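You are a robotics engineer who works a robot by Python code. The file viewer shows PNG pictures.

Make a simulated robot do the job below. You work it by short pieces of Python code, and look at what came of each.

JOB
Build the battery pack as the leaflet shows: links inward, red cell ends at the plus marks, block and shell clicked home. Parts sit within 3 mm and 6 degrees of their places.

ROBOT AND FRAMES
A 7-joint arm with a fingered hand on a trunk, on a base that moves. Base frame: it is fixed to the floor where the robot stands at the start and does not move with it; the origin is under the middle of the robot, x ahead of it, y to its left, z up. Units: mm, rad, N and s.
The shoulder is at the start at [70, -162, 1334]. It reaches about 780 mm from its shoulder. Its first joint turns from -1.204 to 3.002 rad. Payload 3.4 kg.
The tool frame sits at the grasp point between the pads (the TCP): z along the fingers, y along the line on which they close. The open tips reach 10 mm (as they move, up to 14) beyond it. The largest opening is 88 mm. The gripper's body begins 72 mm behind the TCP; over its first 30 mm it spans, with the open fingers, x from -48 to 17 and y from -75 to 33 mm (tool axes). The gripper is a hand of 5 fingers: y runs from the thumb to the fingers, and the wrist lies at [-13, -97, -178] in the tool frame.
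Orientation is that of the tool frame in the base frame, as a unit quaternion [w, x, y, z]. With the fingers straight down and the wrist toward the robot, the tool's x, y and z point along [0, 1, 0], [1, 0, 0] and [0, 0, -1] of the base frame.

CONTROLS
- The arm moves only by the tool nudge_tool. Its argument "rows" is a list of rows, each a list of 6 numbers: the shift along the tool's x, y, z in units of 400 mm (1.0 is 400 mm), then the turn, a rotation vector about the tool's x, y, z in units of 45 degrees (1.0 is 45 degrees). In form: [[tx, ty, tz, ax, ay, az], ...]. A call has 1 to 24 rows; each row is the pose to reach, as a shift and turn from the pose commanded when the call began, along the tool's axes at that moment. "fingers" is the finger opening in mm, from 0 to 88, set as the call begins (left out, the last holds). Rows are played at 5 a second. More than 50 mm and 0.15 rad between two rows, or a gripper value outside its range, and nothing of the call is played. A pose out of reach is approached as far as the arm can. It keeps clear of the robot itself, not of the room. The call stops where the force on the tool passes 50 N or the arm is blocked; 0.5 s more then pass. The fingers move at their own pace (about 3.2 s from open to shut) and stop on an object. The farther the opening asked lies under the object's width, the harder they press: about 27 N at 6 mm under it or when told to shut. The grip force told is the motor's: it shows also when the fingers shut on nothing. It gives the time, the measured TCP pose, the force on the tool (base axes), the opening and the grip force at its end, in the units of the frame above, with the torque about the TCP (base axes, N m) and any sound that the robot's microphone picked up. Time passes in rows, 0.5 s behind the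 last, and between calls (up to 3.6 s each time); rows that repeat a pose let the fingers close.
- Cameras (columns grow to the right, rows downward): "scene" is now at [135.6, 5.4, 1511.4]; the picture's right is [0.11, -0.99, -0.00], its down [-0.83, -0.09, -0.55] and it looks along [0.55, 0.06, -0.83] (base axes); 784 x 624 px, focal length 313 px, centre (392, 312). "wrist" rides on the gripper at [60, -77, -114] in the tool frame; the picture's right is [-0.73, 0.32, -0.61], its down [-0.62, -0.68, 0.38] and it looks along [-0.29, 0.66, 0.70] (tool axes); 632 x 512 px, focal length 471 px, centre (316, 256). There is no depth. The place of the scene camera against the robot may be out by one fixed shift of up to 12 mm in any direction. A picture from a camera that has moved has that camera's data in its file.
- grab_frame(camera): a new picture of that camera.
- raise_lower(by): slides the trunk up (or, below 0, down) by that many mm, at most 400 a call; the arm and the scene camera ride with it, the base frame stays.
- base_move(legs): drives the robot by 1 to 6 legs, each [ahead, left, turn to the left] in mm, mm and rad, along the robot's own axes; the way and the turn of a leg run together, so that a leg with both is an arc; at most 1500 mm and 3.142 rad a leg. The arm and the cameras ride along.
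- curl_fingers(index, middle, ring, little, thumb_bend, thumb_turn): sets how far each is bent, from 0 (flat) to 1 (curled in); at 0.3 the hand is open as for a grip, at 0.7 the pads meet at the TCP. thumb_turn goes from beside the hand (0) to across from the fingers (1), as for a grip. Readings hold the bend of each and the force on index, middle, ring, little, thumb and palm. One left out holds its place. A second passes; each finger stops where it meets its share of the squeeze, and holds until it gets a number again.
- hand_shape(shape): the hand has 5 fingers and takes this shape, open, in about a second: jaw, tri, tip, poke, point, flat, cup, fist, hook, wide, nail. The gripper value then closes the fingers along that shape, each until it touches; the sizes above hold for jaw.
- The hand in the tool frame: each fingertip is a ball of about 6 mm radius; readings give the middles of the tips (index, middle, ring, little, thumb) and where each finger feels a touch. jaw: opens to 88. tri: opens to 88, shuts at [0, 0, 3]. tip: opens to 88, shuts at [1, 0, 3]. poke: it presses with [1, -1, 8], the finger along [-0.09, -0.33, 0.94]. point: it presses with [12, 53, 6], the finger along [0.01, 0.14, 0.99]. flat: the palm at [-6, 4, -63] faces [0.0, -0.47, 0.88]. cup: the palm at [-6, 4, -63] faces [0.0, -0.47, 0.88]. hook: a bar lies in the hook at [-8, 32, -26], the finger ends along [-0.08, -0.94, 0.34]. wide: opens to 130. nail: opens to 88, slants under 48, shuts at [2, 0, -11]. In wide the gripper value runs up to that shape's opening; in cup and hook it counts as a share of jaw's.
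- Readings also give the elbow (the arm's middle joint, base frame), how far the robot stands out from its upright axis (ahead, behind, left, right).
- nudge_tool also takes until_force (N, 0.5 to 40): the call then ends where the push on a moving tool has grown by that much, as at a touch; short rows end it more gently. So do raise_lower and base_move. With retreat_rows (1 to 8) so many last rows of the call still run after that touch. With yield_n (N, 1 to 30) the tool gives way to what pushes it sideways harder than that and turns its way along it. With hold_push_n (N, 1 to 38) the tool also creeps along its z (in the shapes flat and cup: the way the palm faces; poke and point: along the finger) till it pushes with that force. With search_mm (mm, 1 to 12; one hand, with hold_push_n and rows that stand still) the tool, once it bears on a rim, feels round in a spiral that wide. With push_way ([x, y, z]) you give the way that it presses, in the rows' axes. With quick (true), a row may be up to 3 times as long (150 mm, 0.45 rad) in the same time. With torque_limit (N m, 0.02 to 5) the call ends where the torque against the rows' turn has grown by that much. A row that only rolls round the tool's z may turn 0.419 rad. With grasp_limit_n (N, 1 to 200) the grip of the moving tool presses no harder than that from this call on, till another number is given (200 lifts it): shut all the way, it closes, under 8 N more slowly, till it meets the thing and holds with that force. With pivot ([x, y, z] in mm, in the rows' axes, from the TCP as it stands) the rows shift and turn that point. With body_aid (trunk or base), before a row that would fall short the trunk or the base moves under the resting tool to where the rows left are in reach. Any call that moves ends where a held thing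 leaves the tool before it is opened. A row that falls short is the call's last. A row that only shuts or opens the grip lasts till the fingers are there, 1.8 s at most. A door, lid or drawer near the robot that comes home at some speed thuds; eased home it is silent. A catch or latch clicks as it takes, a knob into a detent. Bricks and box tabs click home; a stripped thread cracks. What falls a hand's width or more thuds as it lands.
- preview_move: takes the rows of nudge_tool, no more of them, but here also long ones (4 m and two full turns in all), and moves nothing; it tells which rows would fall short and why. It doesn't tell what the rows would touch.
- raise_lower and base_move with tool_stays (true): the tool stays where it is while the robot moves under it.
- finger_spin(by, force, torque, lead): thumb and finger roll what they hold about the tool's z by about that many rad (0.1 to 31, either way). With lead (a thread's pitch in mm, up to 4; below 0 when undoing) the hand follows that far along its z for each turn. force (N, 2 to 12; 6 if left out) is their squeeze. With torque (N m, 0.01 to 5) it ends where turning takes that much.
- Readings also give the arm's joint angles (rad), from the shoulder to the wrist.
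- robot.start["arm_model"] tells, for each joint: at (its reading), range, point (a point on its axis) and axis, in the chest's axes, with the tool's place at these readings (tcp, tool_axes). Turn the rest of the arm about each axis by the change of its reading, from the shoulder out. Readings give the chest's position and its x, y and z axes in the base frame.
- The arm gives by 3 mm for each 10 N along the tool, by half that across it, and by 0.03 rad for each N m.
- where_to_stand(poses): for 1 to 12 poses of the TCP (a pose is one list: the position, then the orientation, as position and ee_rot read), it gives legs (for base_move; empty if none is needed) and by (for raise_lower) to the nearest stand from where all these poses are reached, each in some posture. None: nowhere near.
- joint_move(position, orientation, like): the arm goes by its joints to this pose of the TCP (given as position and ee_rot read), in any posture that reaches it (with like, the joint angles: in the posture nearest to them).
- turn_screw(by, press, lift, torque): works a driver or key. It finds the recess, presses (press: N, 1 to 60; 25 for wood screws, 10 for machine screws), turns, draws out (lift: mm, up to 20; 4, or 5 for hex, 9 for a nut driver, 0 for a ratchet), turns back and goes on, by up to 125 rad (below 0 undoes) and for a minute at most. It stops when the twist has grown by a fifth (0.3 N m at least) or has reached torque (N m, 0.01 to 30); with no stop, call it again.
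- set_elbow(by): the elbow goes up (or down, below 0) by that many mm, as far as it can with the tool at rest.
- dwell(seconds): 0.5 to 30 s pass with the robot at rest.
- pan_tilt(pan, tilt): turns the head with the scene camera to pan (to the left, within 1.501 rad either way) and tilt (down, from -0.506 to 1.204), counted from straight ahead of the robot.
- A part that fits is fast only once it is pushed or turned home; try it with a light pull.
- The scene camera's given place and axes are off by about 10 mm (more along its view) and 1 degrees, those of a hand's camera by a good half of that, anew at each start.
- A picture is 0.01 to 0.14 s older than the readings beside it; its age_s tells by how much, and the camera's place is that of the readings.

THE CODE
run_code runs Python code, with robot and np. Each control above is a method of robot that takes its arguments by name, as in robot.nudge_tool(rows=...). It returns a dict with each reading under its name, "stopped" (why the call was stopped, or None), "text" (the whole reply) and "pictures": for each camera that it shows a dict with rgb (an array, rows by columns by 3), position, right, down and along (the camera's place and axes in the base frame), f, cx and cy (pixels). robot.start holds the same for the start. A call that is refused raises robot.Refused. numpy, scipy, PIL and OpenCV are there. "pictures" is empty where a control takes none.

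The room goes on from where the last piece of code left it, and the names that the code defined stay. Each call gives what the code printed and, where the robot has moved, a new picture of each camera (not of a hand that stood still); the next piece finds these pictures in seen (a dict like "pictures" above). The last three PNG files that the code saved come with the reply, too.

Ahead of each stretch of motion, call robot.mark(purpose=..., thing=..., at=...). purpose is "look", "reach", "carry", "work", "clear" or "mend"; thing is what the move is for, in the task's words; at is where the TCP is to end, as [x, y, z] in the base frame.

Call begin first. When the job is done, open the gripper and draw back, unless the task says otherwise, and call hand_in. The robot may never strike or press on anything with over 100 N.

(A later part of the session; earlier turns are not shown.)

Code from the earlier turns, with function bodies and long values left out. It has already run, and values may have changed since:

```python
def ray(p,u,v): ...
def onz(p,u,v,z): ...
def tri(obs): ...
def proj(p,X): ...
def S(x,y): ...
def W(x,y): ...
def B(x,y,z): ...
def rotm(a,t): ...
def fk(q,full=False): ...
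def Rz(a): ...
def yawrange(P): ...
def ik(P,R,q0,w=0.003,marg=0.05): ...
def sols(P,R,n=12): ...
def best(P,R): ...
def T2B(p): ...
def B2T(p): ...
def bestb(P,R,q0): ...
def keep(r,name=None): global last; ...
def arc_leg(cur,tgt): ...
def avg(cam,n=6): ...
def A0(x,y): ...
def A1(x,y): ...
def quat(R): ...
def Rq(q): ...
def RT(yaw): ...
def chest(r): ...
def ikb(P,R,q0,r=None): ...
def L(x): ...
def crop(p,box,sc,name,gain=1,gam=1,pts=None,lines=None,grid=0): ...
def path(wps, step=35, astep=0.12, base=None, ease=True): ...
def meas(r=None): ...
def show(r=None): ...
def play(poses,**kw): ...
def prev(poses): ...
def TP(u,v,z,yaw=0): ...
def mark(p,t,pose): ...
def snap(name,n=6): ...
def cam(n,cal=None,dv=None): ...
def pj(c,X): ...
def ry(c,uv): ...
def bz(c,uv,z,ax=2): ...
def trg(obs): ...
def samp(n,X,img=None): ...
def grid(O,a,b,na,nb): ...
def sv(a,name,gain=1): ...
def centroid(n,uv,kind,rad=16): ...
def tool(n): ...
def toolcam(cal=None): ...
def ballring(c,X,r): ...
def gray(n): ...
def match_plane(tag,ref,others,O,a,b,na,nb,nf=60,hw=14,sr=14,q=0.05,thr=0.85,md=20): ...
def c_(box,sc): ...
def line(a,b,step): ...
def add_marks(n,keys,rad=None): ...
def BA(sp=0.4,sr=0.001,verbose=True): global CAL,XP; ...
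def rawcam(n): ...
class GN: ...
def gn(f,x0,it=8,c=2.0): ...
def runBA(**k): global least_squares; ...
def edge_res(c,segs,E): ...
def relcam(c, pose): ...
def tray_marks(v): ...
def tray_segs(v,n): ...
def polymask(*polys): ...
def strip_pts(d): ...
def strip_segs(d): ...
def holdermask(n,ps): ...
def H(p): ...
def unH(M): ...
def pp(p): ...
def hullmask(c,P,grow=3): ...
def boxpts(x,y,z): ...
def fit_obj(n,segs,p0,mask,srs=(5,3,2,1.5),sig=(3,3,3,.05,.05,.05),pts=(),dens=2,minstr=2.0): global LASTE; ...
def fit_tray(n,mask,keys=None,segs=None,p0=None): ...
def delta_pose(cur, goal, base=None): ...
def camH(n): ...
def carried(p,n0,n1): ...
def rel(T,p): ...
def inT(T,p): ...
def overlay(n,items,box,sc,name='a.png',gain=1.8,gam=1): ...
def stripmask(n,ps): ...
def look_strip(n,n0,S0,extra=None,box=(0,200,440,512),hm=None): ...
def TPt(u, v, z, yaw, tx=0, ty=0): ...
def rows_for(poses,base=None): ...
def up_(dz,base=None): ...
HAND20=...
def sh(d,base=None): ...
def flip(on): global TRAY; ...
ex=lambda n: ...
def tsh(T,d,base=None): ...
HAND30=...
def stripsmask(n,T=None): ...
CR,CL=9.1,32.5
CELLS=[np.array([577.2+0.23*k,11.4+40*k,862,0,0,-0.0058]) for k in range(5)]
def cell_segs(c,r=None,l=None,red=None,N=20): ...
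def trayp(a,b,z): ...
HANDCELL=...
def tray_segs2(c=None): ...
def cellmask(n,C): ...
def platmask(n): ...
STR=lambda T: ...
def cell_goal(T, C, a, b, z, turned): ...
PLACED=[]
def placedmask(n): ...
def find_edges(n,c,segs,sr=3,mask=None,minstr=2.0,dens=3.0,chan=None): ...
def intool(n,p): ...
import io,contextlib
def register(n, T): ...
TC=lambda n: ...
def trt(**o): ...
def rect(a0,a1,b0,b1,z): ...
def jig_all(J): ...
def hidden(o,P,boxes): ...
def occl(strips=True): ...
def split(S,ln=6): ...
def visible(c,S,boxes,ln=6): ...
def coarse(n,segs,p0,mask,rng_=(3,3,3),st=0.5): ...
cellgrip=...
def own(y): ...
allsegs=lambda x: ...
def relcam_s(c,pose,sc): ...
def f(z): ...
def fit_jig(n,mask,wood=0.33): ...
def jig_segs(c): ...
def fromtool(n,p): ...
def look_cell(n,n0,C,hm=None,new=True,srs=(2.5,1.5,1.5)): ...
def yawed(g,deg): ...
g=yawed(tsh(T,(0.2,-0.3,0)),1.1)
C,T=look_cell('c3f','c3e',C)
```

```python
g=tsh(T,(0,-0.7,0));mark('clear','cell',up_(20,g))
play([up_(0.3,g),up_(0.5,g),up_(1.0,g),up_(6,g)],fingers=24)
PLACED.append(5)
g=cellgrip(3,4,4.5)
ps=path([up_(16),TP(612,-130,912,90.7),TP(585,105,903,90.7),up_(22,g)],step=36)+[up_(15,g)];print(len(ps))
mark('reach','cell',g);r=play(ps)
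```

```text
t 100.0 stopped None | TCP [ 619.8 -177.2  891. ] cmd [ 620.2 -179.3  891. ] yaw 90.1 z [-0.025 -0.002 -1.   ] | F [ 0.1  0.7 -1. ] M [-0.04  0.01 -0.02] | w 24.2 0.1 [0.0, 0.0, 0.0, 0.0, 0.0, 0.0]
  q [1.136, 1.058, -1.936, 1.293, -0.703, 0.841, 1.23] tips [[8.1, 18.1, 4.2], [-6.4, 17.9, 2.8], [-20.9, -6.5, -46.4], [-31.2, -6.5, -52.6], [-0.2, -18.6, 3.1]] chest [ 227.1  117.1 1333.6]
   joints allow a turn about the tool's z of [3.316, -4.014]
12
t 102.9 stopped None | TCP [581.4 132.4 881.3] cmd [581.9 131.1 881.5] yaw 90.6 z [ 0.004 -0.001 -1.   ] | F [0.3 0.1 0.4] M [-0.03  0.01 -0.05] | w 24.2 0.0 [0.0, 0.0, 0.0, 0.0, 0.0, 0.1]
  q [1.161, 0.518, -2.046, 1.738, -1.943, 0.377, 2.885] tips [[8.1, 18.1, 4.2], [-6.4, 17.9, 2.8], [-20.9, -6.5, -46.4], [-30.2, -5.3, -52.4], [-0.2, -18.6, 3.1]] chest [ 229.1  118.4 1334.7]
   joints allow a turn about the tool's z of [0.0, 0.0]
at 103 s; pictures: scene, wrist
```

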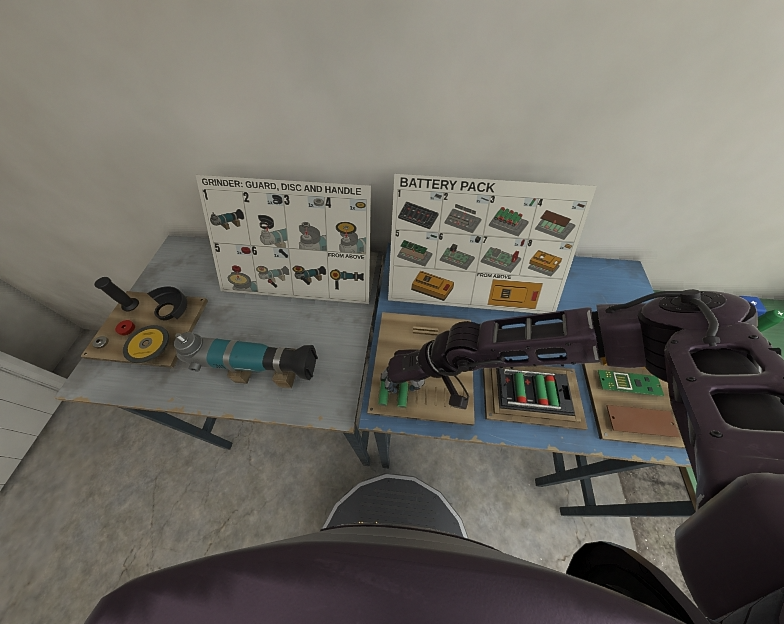

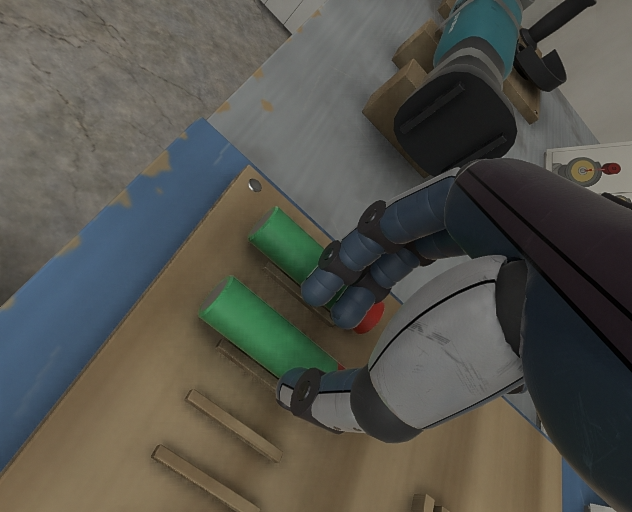

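```python
snap('c4a',6);C=fit_obj('c4a',cell_segs,CELLS[3],HAND20*HAND30,sig=(2,1,.3,.01,.002,.005));print(pp(C),pp(intool('c4a',C)),tool('c4a')[0])
SC=avg('scene');crop(SC,(470,345,600,440),8,'b.png',gain=1.4)
```

```text
fit n 148 med 0.07 rms 0.34 sd [0.059 0.15  0.233 0.01  0.003 0.002]
[579.37 132.82 858.85  -0.01  -0.78  -1.  ] [   1.76    0.71   21.85  179.96    0.56 -178.41] [581.048 132.113 880.697]
at 103 s; pictures: b.png
```

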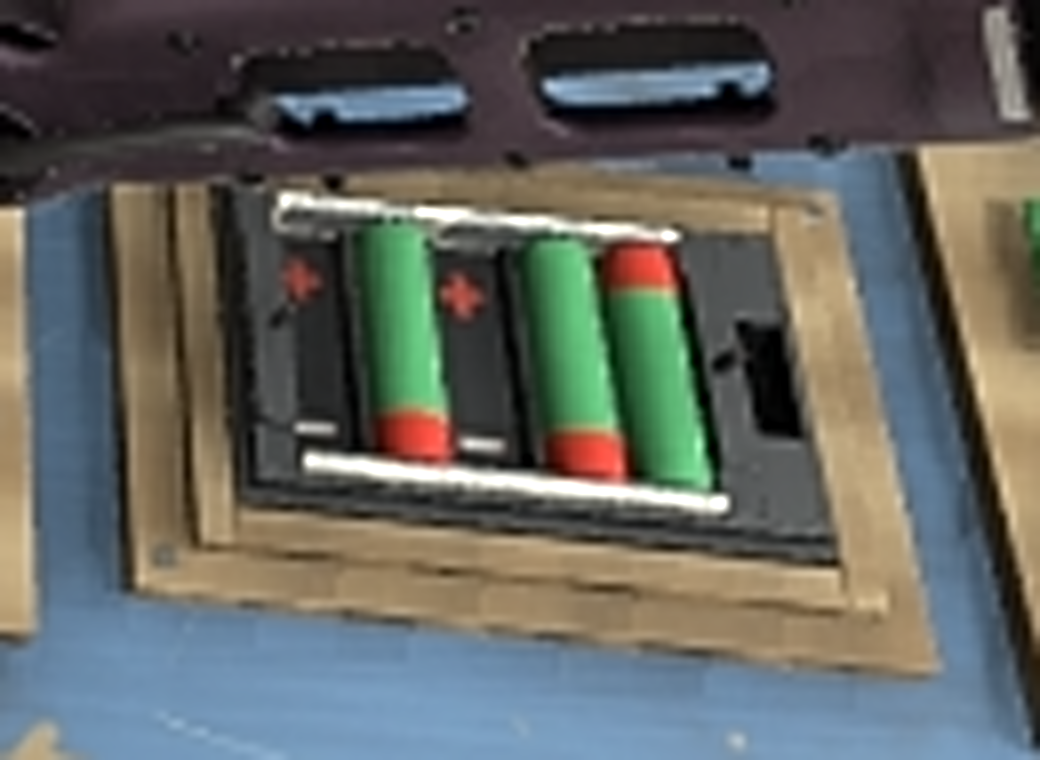

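```python
g=sh((0,-0.3,0.6),g)
ps=[up_(9,g),up_(4,g),g];txt=robot.preview_move(rows=rows_for(ps))['text'];print(txt[:60])
assert txt.startswith('every')
play(ps)
r=play([g]*3,fingers=0,grasp_limit_n=10)
snap('c4b',4);C=fit_obj('c4b',cell_segs,CELLS[3],HANDCELL);ct=intool('c4b',C);print(pp(ct))
if r['grip_width']>9 and abs(ct[0]-3)<3 and abs(ct[1])<4:
    g=TP(*trayp(ct[0]+1.7,-ct[1]-0.7,37),90.2)
    ps=[up_(5)]+path([up_(22),TP(586,95,910,90.5),TP(608,-110,911,90.2),up_(4,g)],base=up_(5),step=35)+[g];print(len(ps))
    mark('carry','cell',g);r=play(ps)
```

```text
every row is in reach
fingertips at the last pose, as now be
t 103.9 stopped None | TCP [580.9 133.  866.8] cmd [581.9 130.8 867.1] yaw 90.6 z [ 0.006 -0.001 -1.   ] | F [-0.1 -0.5  0.2] M [0.06 0.01 0.  ] | w 23.8 0.0 [0.0, 1.1, 0.1, 0.0, 0.1, 0.0]
  q [1.075, 0.527, -1.965, 1.693, -1.916, 0.414, 2.787] tips [[8.1, 18.1, 4.2], [-6.4, 17.9, 2.8], [-20.9, -6.5, -46.4], [-30.2, -5.3, -52.4], [-0.2, -18.6, 3.1]] chest [ 228.9  118.6 1334.3]
   touch [None, [-6.6, 34.0, 0.2], None, None, None]
   joints allow a turn about the tool's z of [0.175, 0.0]
t 105.5 stopped None | TCP [580.9 133.1 866.7] cmd [581.9 130.8 867.1] yaw 90.6 z [ 0.004 -0.001 -1.   ] | F [-0.7 -0.5  0.5] M [-0.   -0.01 -0.02] | w 12.9 9.6 [4.3, 4.3, 0.0, 0.0, 8.7, 0.0]
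  q [1.075, 0.525, -1.965, 1.693, -1.918, 0.414, 2.789] tips [[8.0, 11.2, 3.6], [-6.8, 11.5, 3.6], [-20.8, -5.5, -51.1], [-30.1, -6.3, -56.6], [0.3, -14.2, 1.8]] chest [ 229.1  118.6 1334.2]
   mean force [-0.13, 0.24, 0.55]
   touch [[8.4, 7.9, 4.6], [-7.3, 7.7, 5.1], None, None, [-0.3, -10.4, 3.3]]
   joints allow a turn about the tool's z of [0.175, 0.0]
  fit n 113 med 0.06 rms 0.45 sd [0.067 0.171 0.277 0.048 0.003 0.002]
[   1.41   -0.3     7.3   179.69    0.53 -179.03]
12
t 108.2 stopped None | TCP [ 607.7 -133.8  893. ] cmd [ 609.7 -135.2  894.2] yaw 90.1 z [ 0.005  0.007 -1.   ] | F [-0.8  0.2 -0.6] M [-0.03 -0.01 -0.02] | w 12.8 9.8 [4.0, 4.3, 0.0, 0.0, 8.7, 0.0]
  q [0.972, 1.101, -1.689, 1.504, -0.981, 0.759, 1.478] tips [[8.0, 11.2, 3.6], [-6.8, 11.5, 3.6], [-20.3, -3.8, -55.2], [-30.9, -4.1, -58.8], [0.3, -14.2, 1.8]] chest [ 227.2  118.1 1333.9]
   touch [[8.0, 8.6, 4.4], [-7.1, 7.9, 4.3], None, None, [0.1, -10.2, 3.3]]
   joints allow a turn about the tool's z of [0.524, -4.014]
at 108 s; pictures: scene, wrist
```

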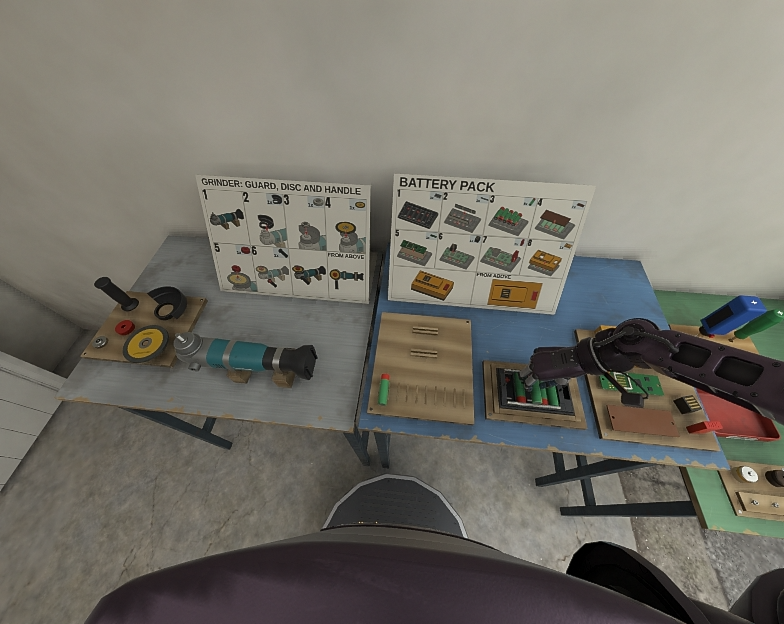

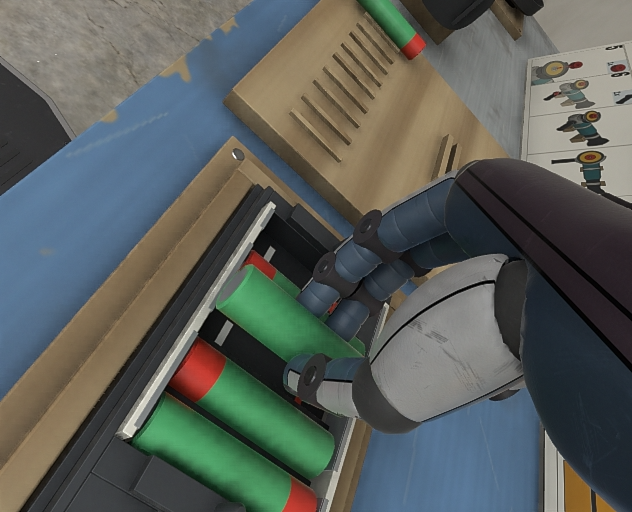

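```python
C,T=look_cell('c4c','c4b',C,srs=(3.5,2,1.5))
```

```text
fit n 113 med 0.06 rms 0.39 sd [0.064 0.152 0.231 0.047 0.003 0.003]
  jig n 266 712 med 0.22 0.39
tray [ 605.92 -136.43  858.05   -0.44    0.54   -0.34] cell [-2.82  0.44 28.66  0.78  1.78  1.7 ] slip [-1.21 -0.78  0.95  0.38  3.1   2.24] in tool [ 2.6 -1.1  6.4]
ends [array([29.65,  1.41, 27.66]), array([-35.29,  -0.52,  29.67])] tool [-0.3  1.4 35.1] cmd [ 3.1 -0.4 37. ]
at 108 s; pictures: a.png
```

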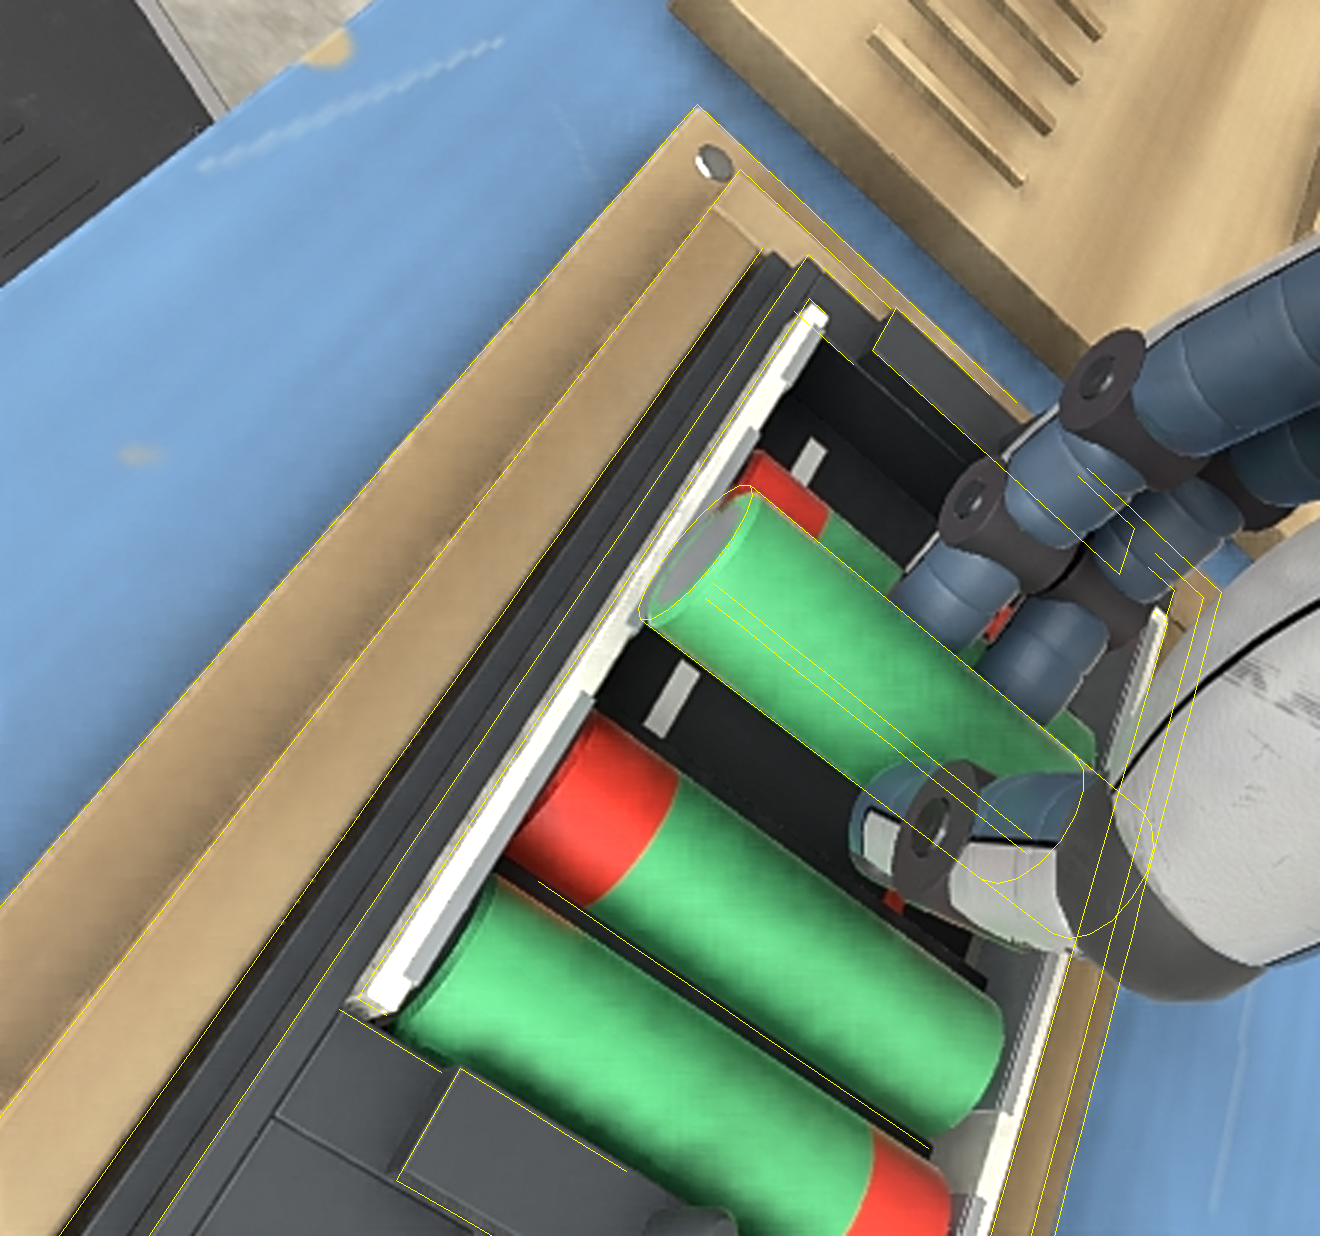

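```python
C=fromtool('c4c',np.r_[1.8,-1.1,6.2,ct[3:]]);print(pp(rel(T,C)))
g=sh((1.5,-0.3,-1.2));r=play([g,g])
```

```text
[-1.98  0.4  28.83  0.46 -1.31 -0.57]
t 108.8 stopped None | TCP [ 609.7 -134.1  891.5] cmd [ 611.2 -135.5  893. ] yaw 90.1 z [ 0.005  0.005 -1.   ] | F [ 0.7  0.3 -0.2] M [0.   0.01 0.  ] | w 12.8 9.7 [4.1, 4.3, 0.1, 0.0, 8.6, 0.0]
  q [0.97, 1.093, -1.688, 1.491, -0.979, 0.763, 1.473] tips [[8.0, 11.2, 3.6], [-6.8, 11.5, 3.6], [-20.3, -3.8, -55.2], [-30.9, -4.1, -58.8], [0.3, -14.2, 1.8]] chest [ 227.2  118.1 1333.9]
   touch [[7.9, 8.2, 4.3], [-6.8, 7.6, 4.4], None, None, [0.3, -10.1, 3.4]]
   joints allow a turn about the tool's z of [0.524, -4.014]
at 109 s; pictures: scene, wrist
```

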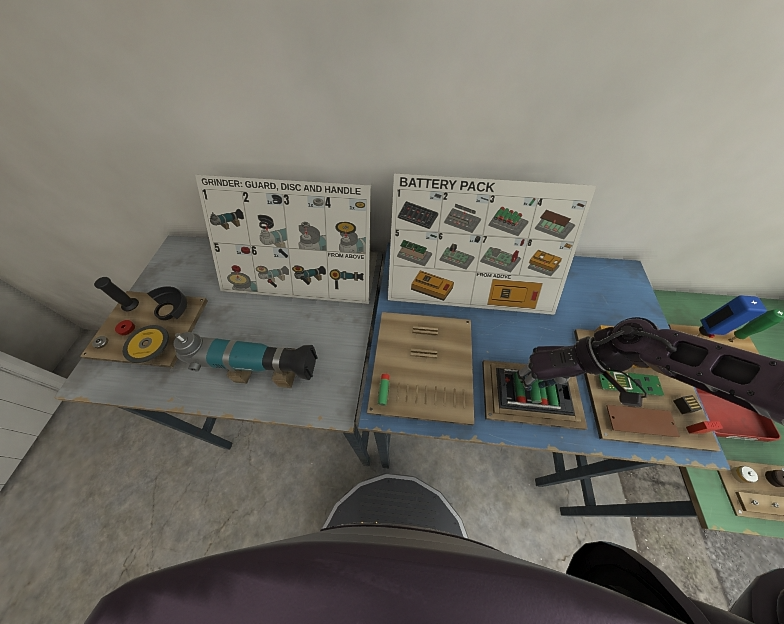

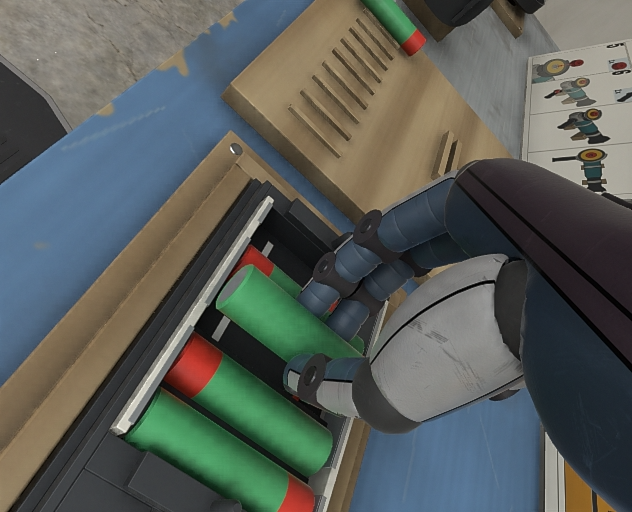

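```python
C0=C.copy();C,T=look_cell('c4d','c4c',C,srs=(1.5,1.5));print('carried',pp(rel(T,carried(C0,'c4c','c4d'))))
```

```text
fit n 110 med 0.06 rms 0.3 sd [0.059 0.154 0.244 0.048 0.003 0.002]
  jig n 251 679 med 0.23 0.34
tray [ 606.79 -136.77  857.58   -0.33    0.56   -0.33] cell [ 0.3   0.27 27.67  0.12 -0.74 -0.05] slip [-0.1  -0.41  0.52 -0.19  0.55  0.52] in tool [ 1.9 -1.5  5.7]
ends [array([32.79,  0.24, 28.09]), array([-32.2 ,   0.3 ,  27.25])] tool [ 2.1  1.7 33.4] cmd [ 4.6 -0.7 35.8]
carried [ 0.42  0.68 27.15  0.32 -1.29 -0.58]
at 109 s; pictures: a.png
```

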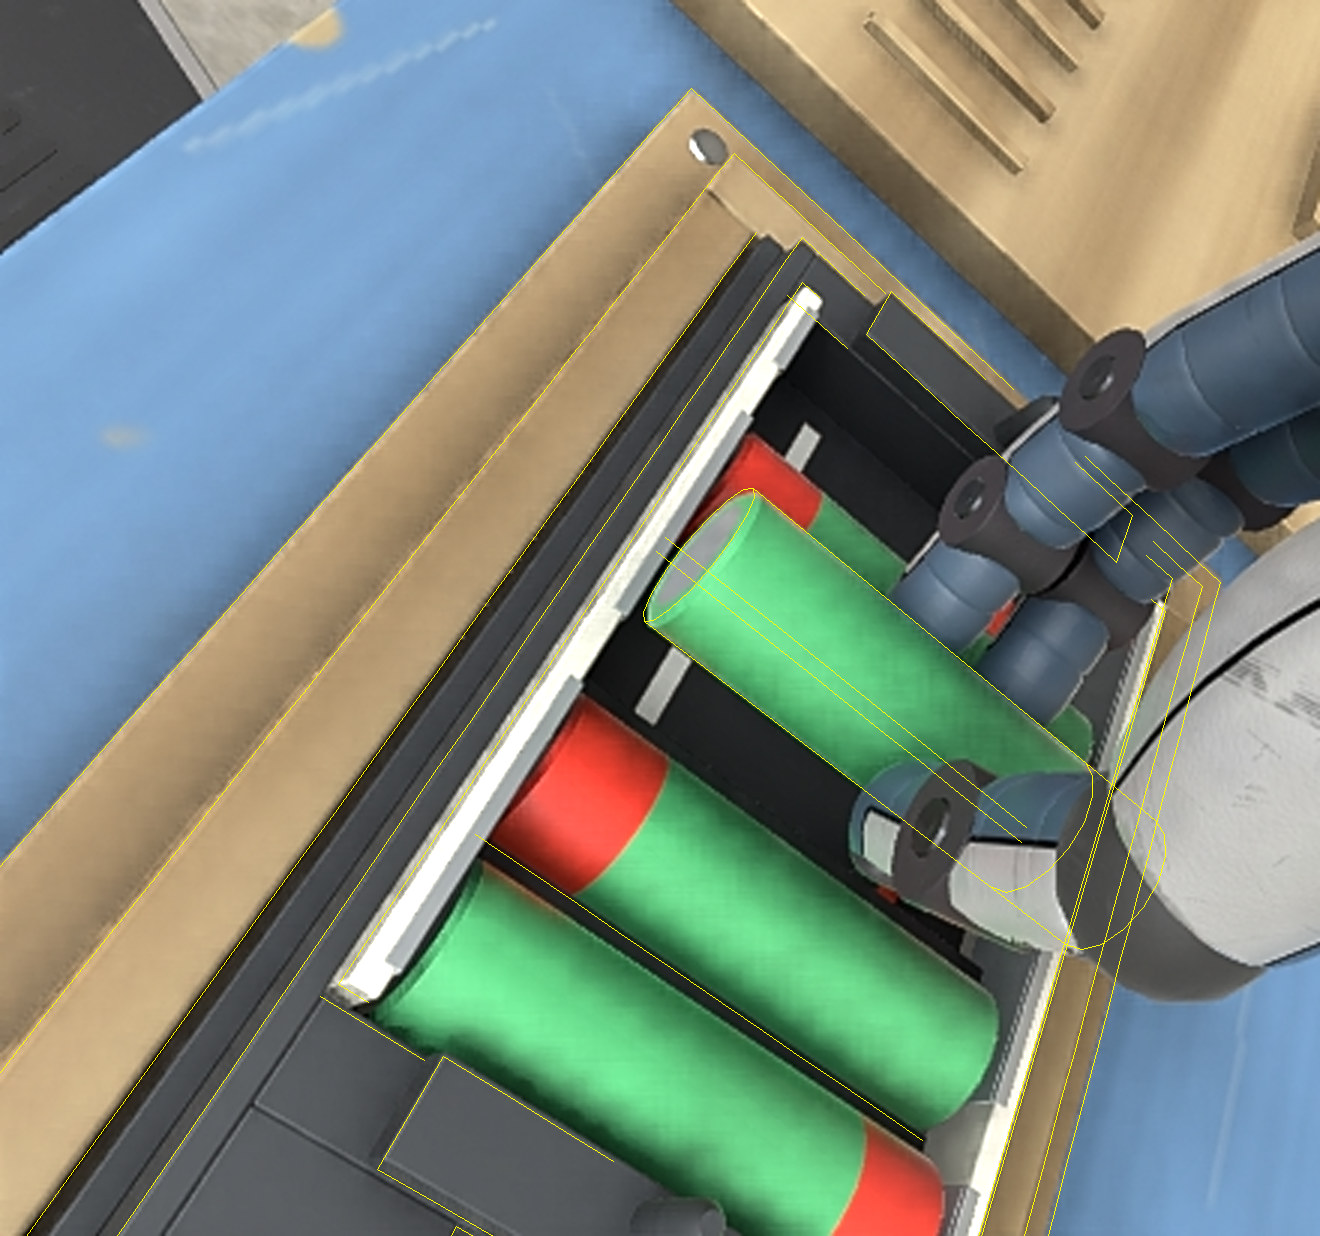

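```python
g=sh((-0.5,0,0))
r=play([up_(-d,g) for d in(1.5,3.3,5,6.3)],until_force=2.0)
snap('c4e',1);C1=fit_obj('c4e',cell_segs,carried(C,'c4d','c4e'),HANDCELL,(1.5,1.5));sl=rel(carried(C,'c4d','c4e'),C1);print(pp(sl),len(LASTE))
if not r['stopped'] and len(LASTE)>85 and np.abs(sl[:3]).max()<1.5:
    mark('clear','cell',up_(20))
    play([up_(0.3),up_(0.5),up_(1.0),up_(6)],fingers=24)
    PLACED.append(3)
    g=sh((0,-0.8,0),cellgrip(4,20,5))
    ps=path([up_(16),TP(606,-85,912,90.7),TP(599,145,903,90.7),up_(22,g)],step=36)+[up_(15,g)];print(len(ps))
    txt=robot.preview_move(rows=rows_for(ps+[g]))['text'];print(txt[:200])
    if txt.startswith('every'):
        mark('reach','cell',g);r=play(ps)
```

```text
t 109.9 stopped None | TCP [ 609.6 -133.7  885. ] cmd [ 610.7 -135.5  886.7] yaw 89.9 z [ 0.004  0.001 -1.   ] | F [-0.1  0.  -0.1] M [-0.01 -0.01 -0.01] | w 12.8 10.2 [4.2, 4.3, 0.1, 0.0, 8.5, 0.0]
  q [0.955, 1.08, -1.684, 1.471, -0.97, 0.757, 1.456] tips [[8.0, 11.2, 3.6], [-6.8, 11.5, 3.6], [-20.3, -3.8, -55.2], [-30.9, -4.1, -58.8], [0.3, -14.2, 1.8]] chest [ 227.1  118.1 1333.9]
   touch [[7.4, 7.5, 4.3], [-6.8, 9.1, 3.8], None, None, [0.1, -9.9, 2.5]]
   joints allow a turn about the tool's z of [0.524, -4.014]
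  fit n 108 med 0.08 rms 0.42 sd [0.07  0.167 0.265 0.048 0.004 0.003]
[ 0.07 -0.01 -0.01  0.13 -0.23 -0.19] 108
t 111.7 stopped None | TCP [ 609.8 -134.4  891.2] cmd [ 610.7 -135.5  892.7] yaw 89.9 z [ 0.004  0.001 -1.   ] | F [ 0.5  0.3 -0.2] M [0.04 0.02 0.01] | w 24.2 0.0 [0.0, 0.0, 0.0, 0.0, 0.0, 0.0]
  q [0.969, 1.094, -1.686, 1.492, -0.979, 0.763, 1.475] tips [[8.3, 17.2, 3.3], [-7.3, 18.5, 3.0], [-20.8, -6.1, -47.2], [-30.7, -6.0, -51.7], [0.4, -18.8, 2.4]] chest [ 226.9  118.1 1333.9]
   joints allow a turn about the tool's z of [0.524, -4.014]
12
every row is in reach
fingertips at the last pose, as now bent (base frame): [[496.0, 372.0, 863.0], [510.0, 377.0, 863.0], [531.0, 359.0, 914.0], [541.0, 361.0, 919.0], [515.0, 340.0, 864.0]]
t 114.6 stopped None | TCP [598.1 172.  880.4] cmd [598.1 170.2 882. ] yaw 90.6 z [ 0.005  0.003 -1.   ] | F [ 0.3 -0.2  0. ] M [0.03 0.01 0.02] | w 24.6 0.1 [0.0, 0.1, 0.0, 0.0, 0.0, 0.1]
  q [1.091, 0.422, -1.916, 1.628, -1.883, 0.466, 2.81] tips [[8.3, 17.2, 3.3], [-7.3, 18.5, 3.0], [-20.8, -6.1, -47.2], [-30.7, -6.0, -51.7], [0.4, -18.8, 2.4]] chest [ 227.2  119.3 1332.9]
   joints allow a turn about the tool's z of [0.698, 0.0]
at 115 s; pictures: scene, wrist
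```

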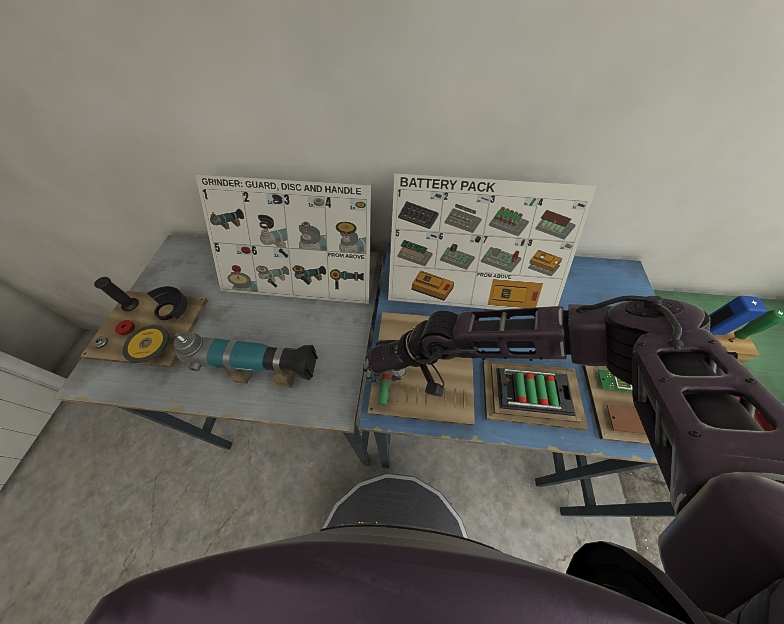

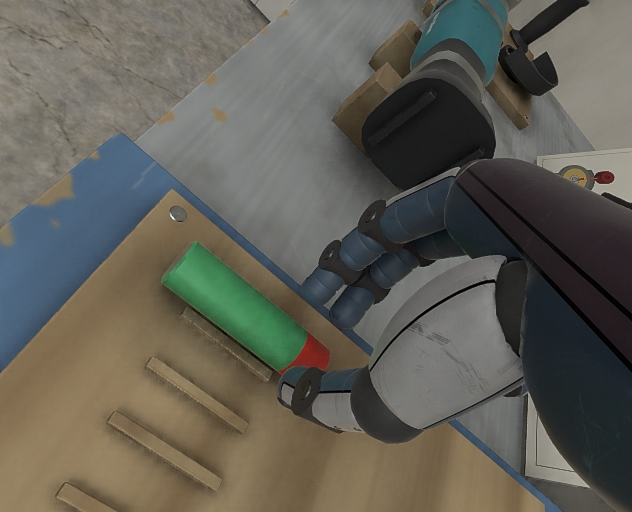

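```python
snap('c5a',6);C=fit_obj('c5a',cell_segs,CELLS[4],HAND20*HAND30,sig=(2,1,.3,.01,.002,.005));print(pp(C),pp(intool('c5a',C)),tool('c5a')[0])
overlay('c5a',[(C,cell_segs)],(140,220,380,440),5,gain=1.2)
SC=avg('scene');crop(SC,(470,345,600,440),8,'b.png',gain=1.4)
```

```text
fit n 204 med 0.08 rms 0.38 sd [0.032 0.102 0.158 0.01  0.002 0.002]
[579.64 171.84 860.1   -0.    -0.28  -0.37] [  19.13    2.21   20.83  179.73   -0.06 -179.04] [598.671 169.732 881.037]
at 115 s; pictures: a.png, b.png
```

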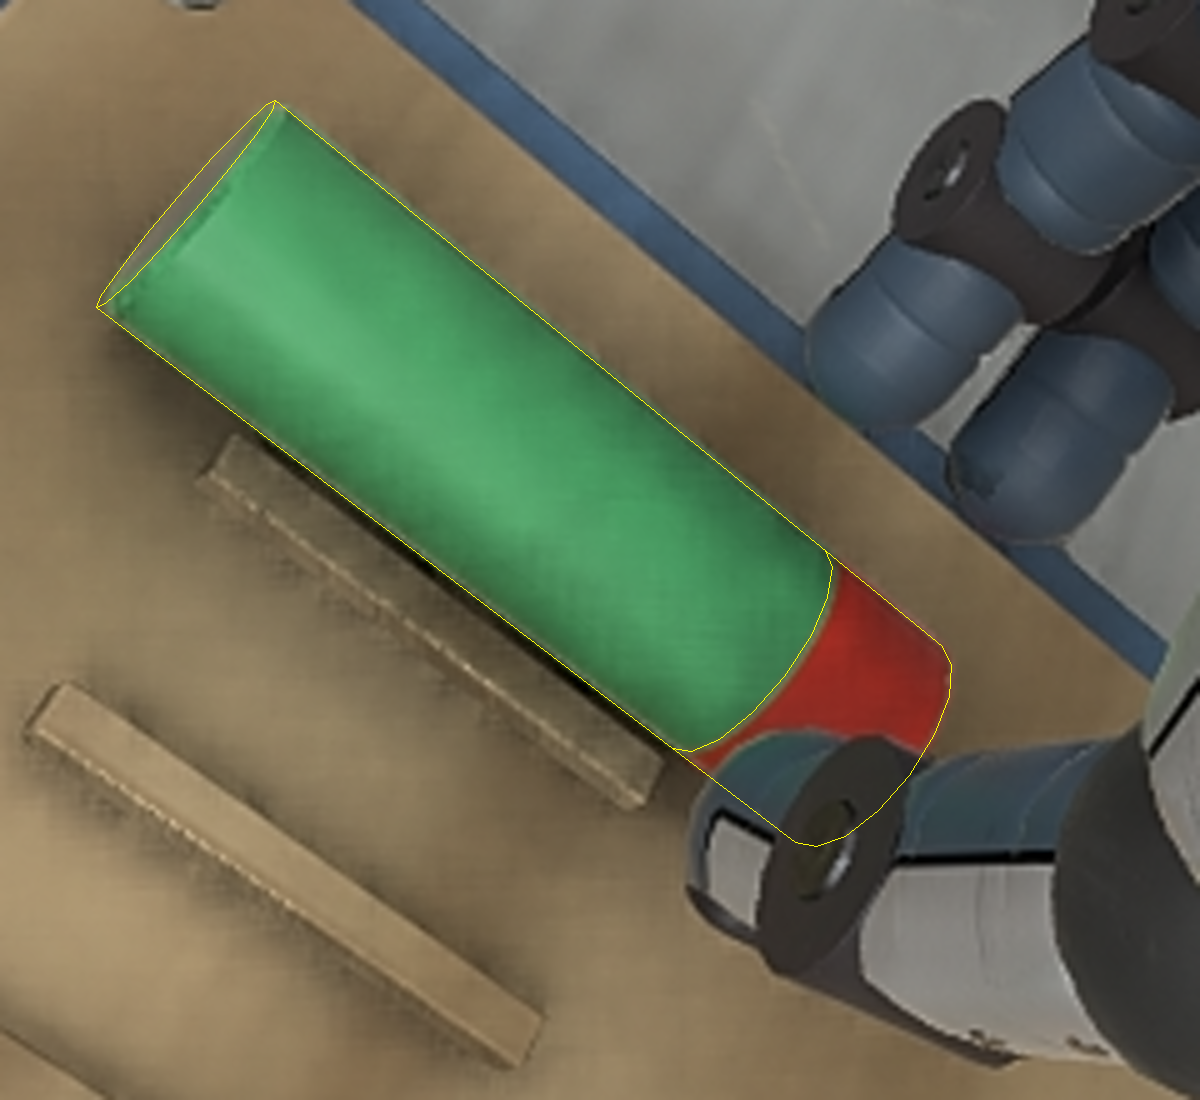

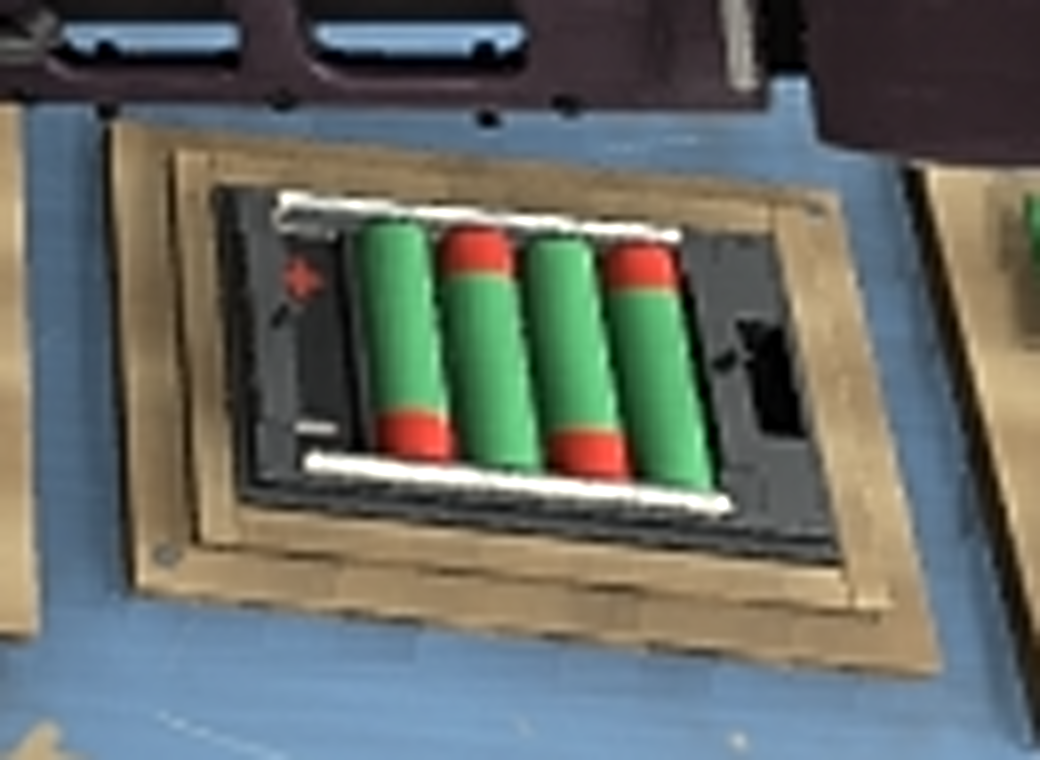

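```python
g=sh((0,1.0,-0.3),g)
play([up_(9,g),up_(4,g),g])
r=play([g]*3,fingers=0,grasp_limit_n=11)
snap('c5b',4);C=fit_obj('c5b',cell_segs,C,HANDCELL);ct=intool('c5b',C);print(pp(ct))
if r['grip_width']>10.5 and abs(ct[0]-19)<3 and abs(ct[1])<4:
    g=TP(*trayp(ct[0]+3,43.1-ct[1]-1.5,37),90.0)
    ps=[up_(5)]+path([up_(22),TP(603,135,910,90.5),TP(626,-70,911,90.0),up_(4,g)],base=up_(5),step=33)+[g];print(len(ps))
    mark('carry','cell',g);r=play(ps)
```

```text
t 115.5 stopped None | TCP [599.1 173.  866.6] cmd [598.1 171.2 866.7] yaw 90.6 z [ 0.005  0.003 -1.   ] | F [-0.5 -0.   0. ] M [0.02 0.   0.  ] | w 24.6 0.1 [0.1, 0.1, 0.0, 0.0, 0.0, 0.0]
  q [1.061, 0.405, -1.922, 1.576, -1.859, 0.445, 2.763] tips [[8.3, 17.2, 3.3], [-7.3, 18.5, 3.0], [-20.8, -6.1, -47.2], [-30.7, -6.0, -51.7], [0.4, -18.8, 2.4]] chest [ 227.2  119.6 1332.9]
   joints allow a turn about the tool's z of [0.698, 0.0]
t 117.1 stopped None | TCP [598.9 173.4 867. ] cmd [598.1 171.2 866.7] yaw 90.6 z [ 0.005  0.003 -1.   ] | F [0.2 0.3 0.9] M [-0.01 -0.02 -0.04] | w 13.4 10.3 [5.7, 4.7, 0.0, 0.0, 10.1, 0.0]
  q [1.061, 0.405, -1.92, 1.578, -1.864, 0.445, 2.768] tips [[8.0, 10.2, 3.2], [-7.0, 11.1, 3.0], [-20.7, -6.1, -52.7], [-30.0, -6.5, -57.5], [-0.7, -14.4, 2.0]] chest [ 227.1  119.5 1332.9]
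   mean force [-0.08, 0.28, 0.72]
   touch [[8.1, 8.4, 5.1], [-6.9, 7.1, 2.8], None, None, [-0.1, -10.1, 3.3]]
   joints allow a turn about the tool's z of [0.698, 0.0]
  fit n 168 med 0.41 rms 0.5 sd [0.04  0.11  0.158 0.018 0.003 0.002]
[  18.16    0.44    7.15 -169.95    4.37 -176.6 ]
12
t 119.9 stopped None | TCP [626.  -93.9 893.1] cmd [628.  -93.8 894.2] yaw 90.0 z [ 0.007  0.003 -1.   ] | F [ 0.7  0.2 -0.8] M [0.02 0.   0.  ] | w 12.9 11.3 [5.0, 4.8, 0.1, 0.1, 9.6, 0.1]
  q [1.018, 1.011, -1.719, 1.515, -1.047, 0.717, 1.611] tips [[6.8, 10.8, 3.3], [-7.0, 11.1, 3.0], [-21.2, -4.3, -54.2], [-31.2, -5.4, -58.7], [-0.7, -14.4, 2.0]] chest [ 226.2  117.3 1333.8]
   touch [[7.7, 7.6, 4.2], [-7.5, 7.6, 3.5], None, None, [0.1, -9.6, 3.0]]
   joints allow a turn about the tool's z of [0.524, -4.189]
at 120 s; pictures: scene, wrist
```

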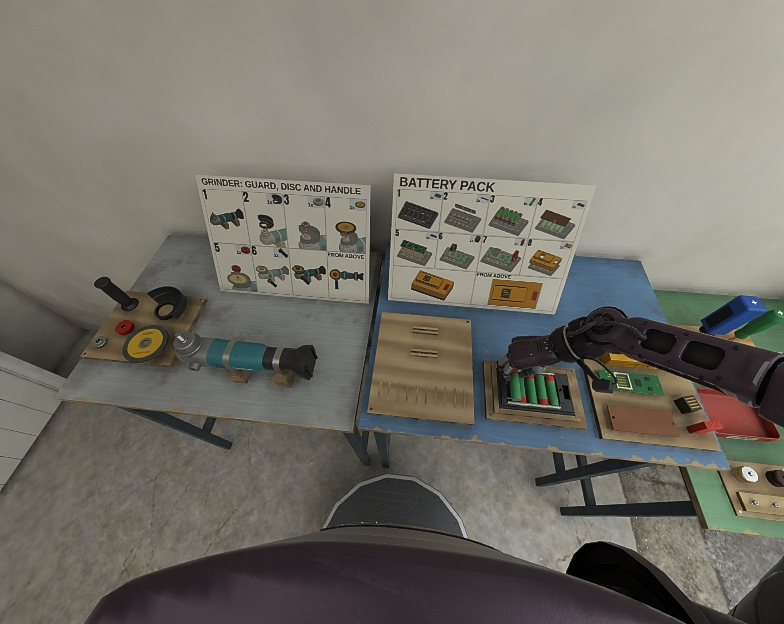

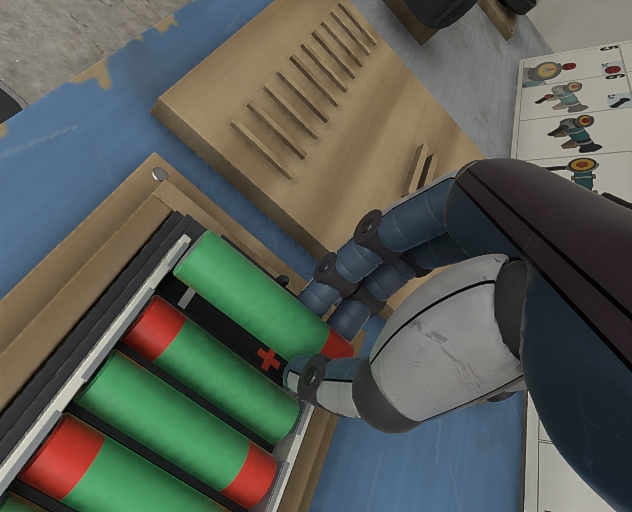

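```python
C,T=look_cell('c5c','c5b',C,srs=(3,2,1.5))
```

```text
fit n 159 med 0.12 rms 0.26 sd [0.027 0.315 0.704 0.064 0.003 0.001]
  jig n 263 620 med 0.11 0.16
tray [ 606.62 -135.1   857.86   -0.06   -0.03   -0.28] cell [ 0.38 38.99 32.22 13.04 -5.   -2.61] slip [-0.17 -1.96  3.65  2.73 -0.26  0.47] in tool [18.7 -2.1  3.9]
ends [array([32.72, 37.52, 35.05]), array([-31.96,  40.47,  29.39])] tool [19.1 41.2 36.3] cmd [21.2 41.2 37. ]
at 120 s; pictures: a.png
```

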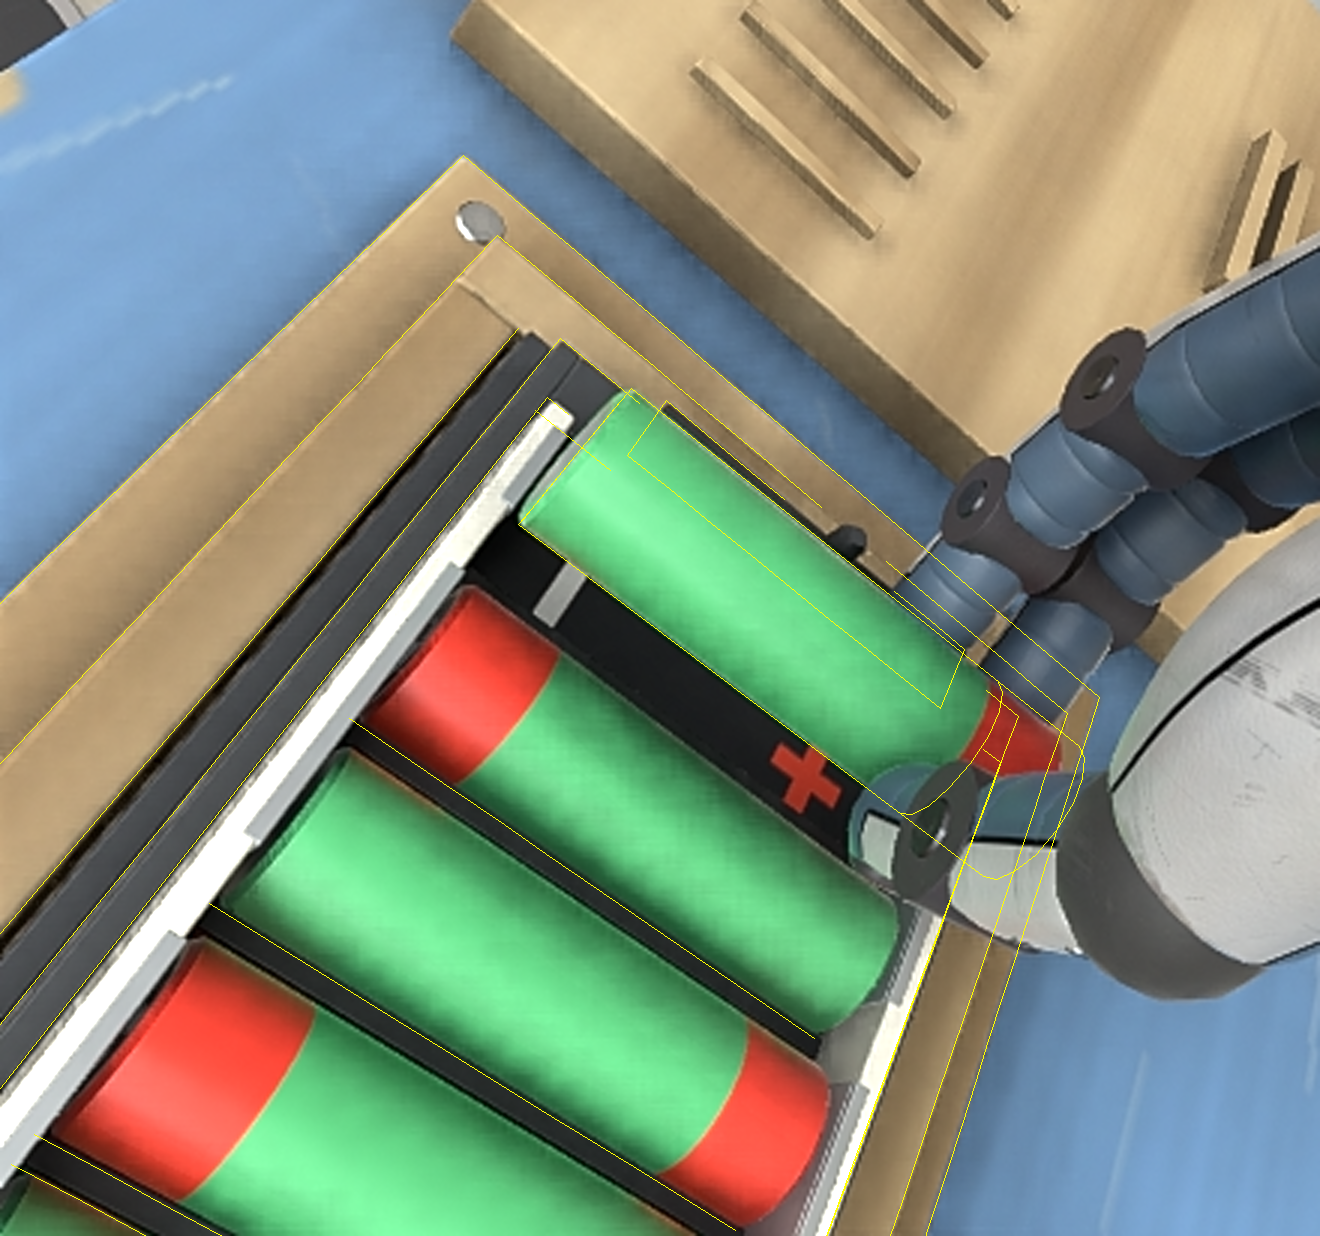

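```python
def multi(n,segs,starts,mask,srs=(2.5,1.5,1.5),sig=(3,3,3,.05,.05,.05),show_=True):
    out=[]
    for p in starts:
        with contextlib.redirect_stdout(io.StringIO()):x=fit_obj(n,segs,p,mask,srs,sig)
        c=relcam(cam(n),x);sg=segs(c) if callable(segs) else segs
        E=find_edges(n,c,sg,1.5,mask,dens=2,minstr=4);out.append((np.exp(-(edge_res(c,sg,E)/0.5)**2).sum(),x))
    out.sort(key=lambda t:-t[0])
    if show_:
        for sc,x in out[:4]:print(round(sc,1),pp(intool(n,x)))
    return out[0][1]
R0=np.array([0,np.pi,0])
C=multi('c5c',cell_segs,[fromtool('c5c',np.r_[x,y,z,R0]) for x in(18.3,19.3) for y in(-1.8,-0.8) for z in(4.5,5.5,6.5)],HANDCELL)
print(pp(rel(T,C)),[(H(rel(T,C))@np.r_[x,0,0,1])[:3].round(2) for x in(CL,-CL)])
overlay('c5c',[(C,cell_segs)],(150,210,380,400),6,gain=1.2)
```

```text
152.8 [  19.25   -1.05    5.56 -176.56    1.1  -179.23]
152.7 [  19.25   -1.04    5.56 -176.65    1.09 -179.24]
152.6 [  19.25   -1.04    5.57  177.49    1.1  -179.23]
150.1 [  19.22   -0.96    5.67  177.33    1.17 -179.22]
[-0.14 40.04 30.59  3.73 -1.41 -0.38] [array([32.35, 39.83, 31.39]), array([-32.63,  40.26,  29.79])]
at 120 s; pictures: a.png
```

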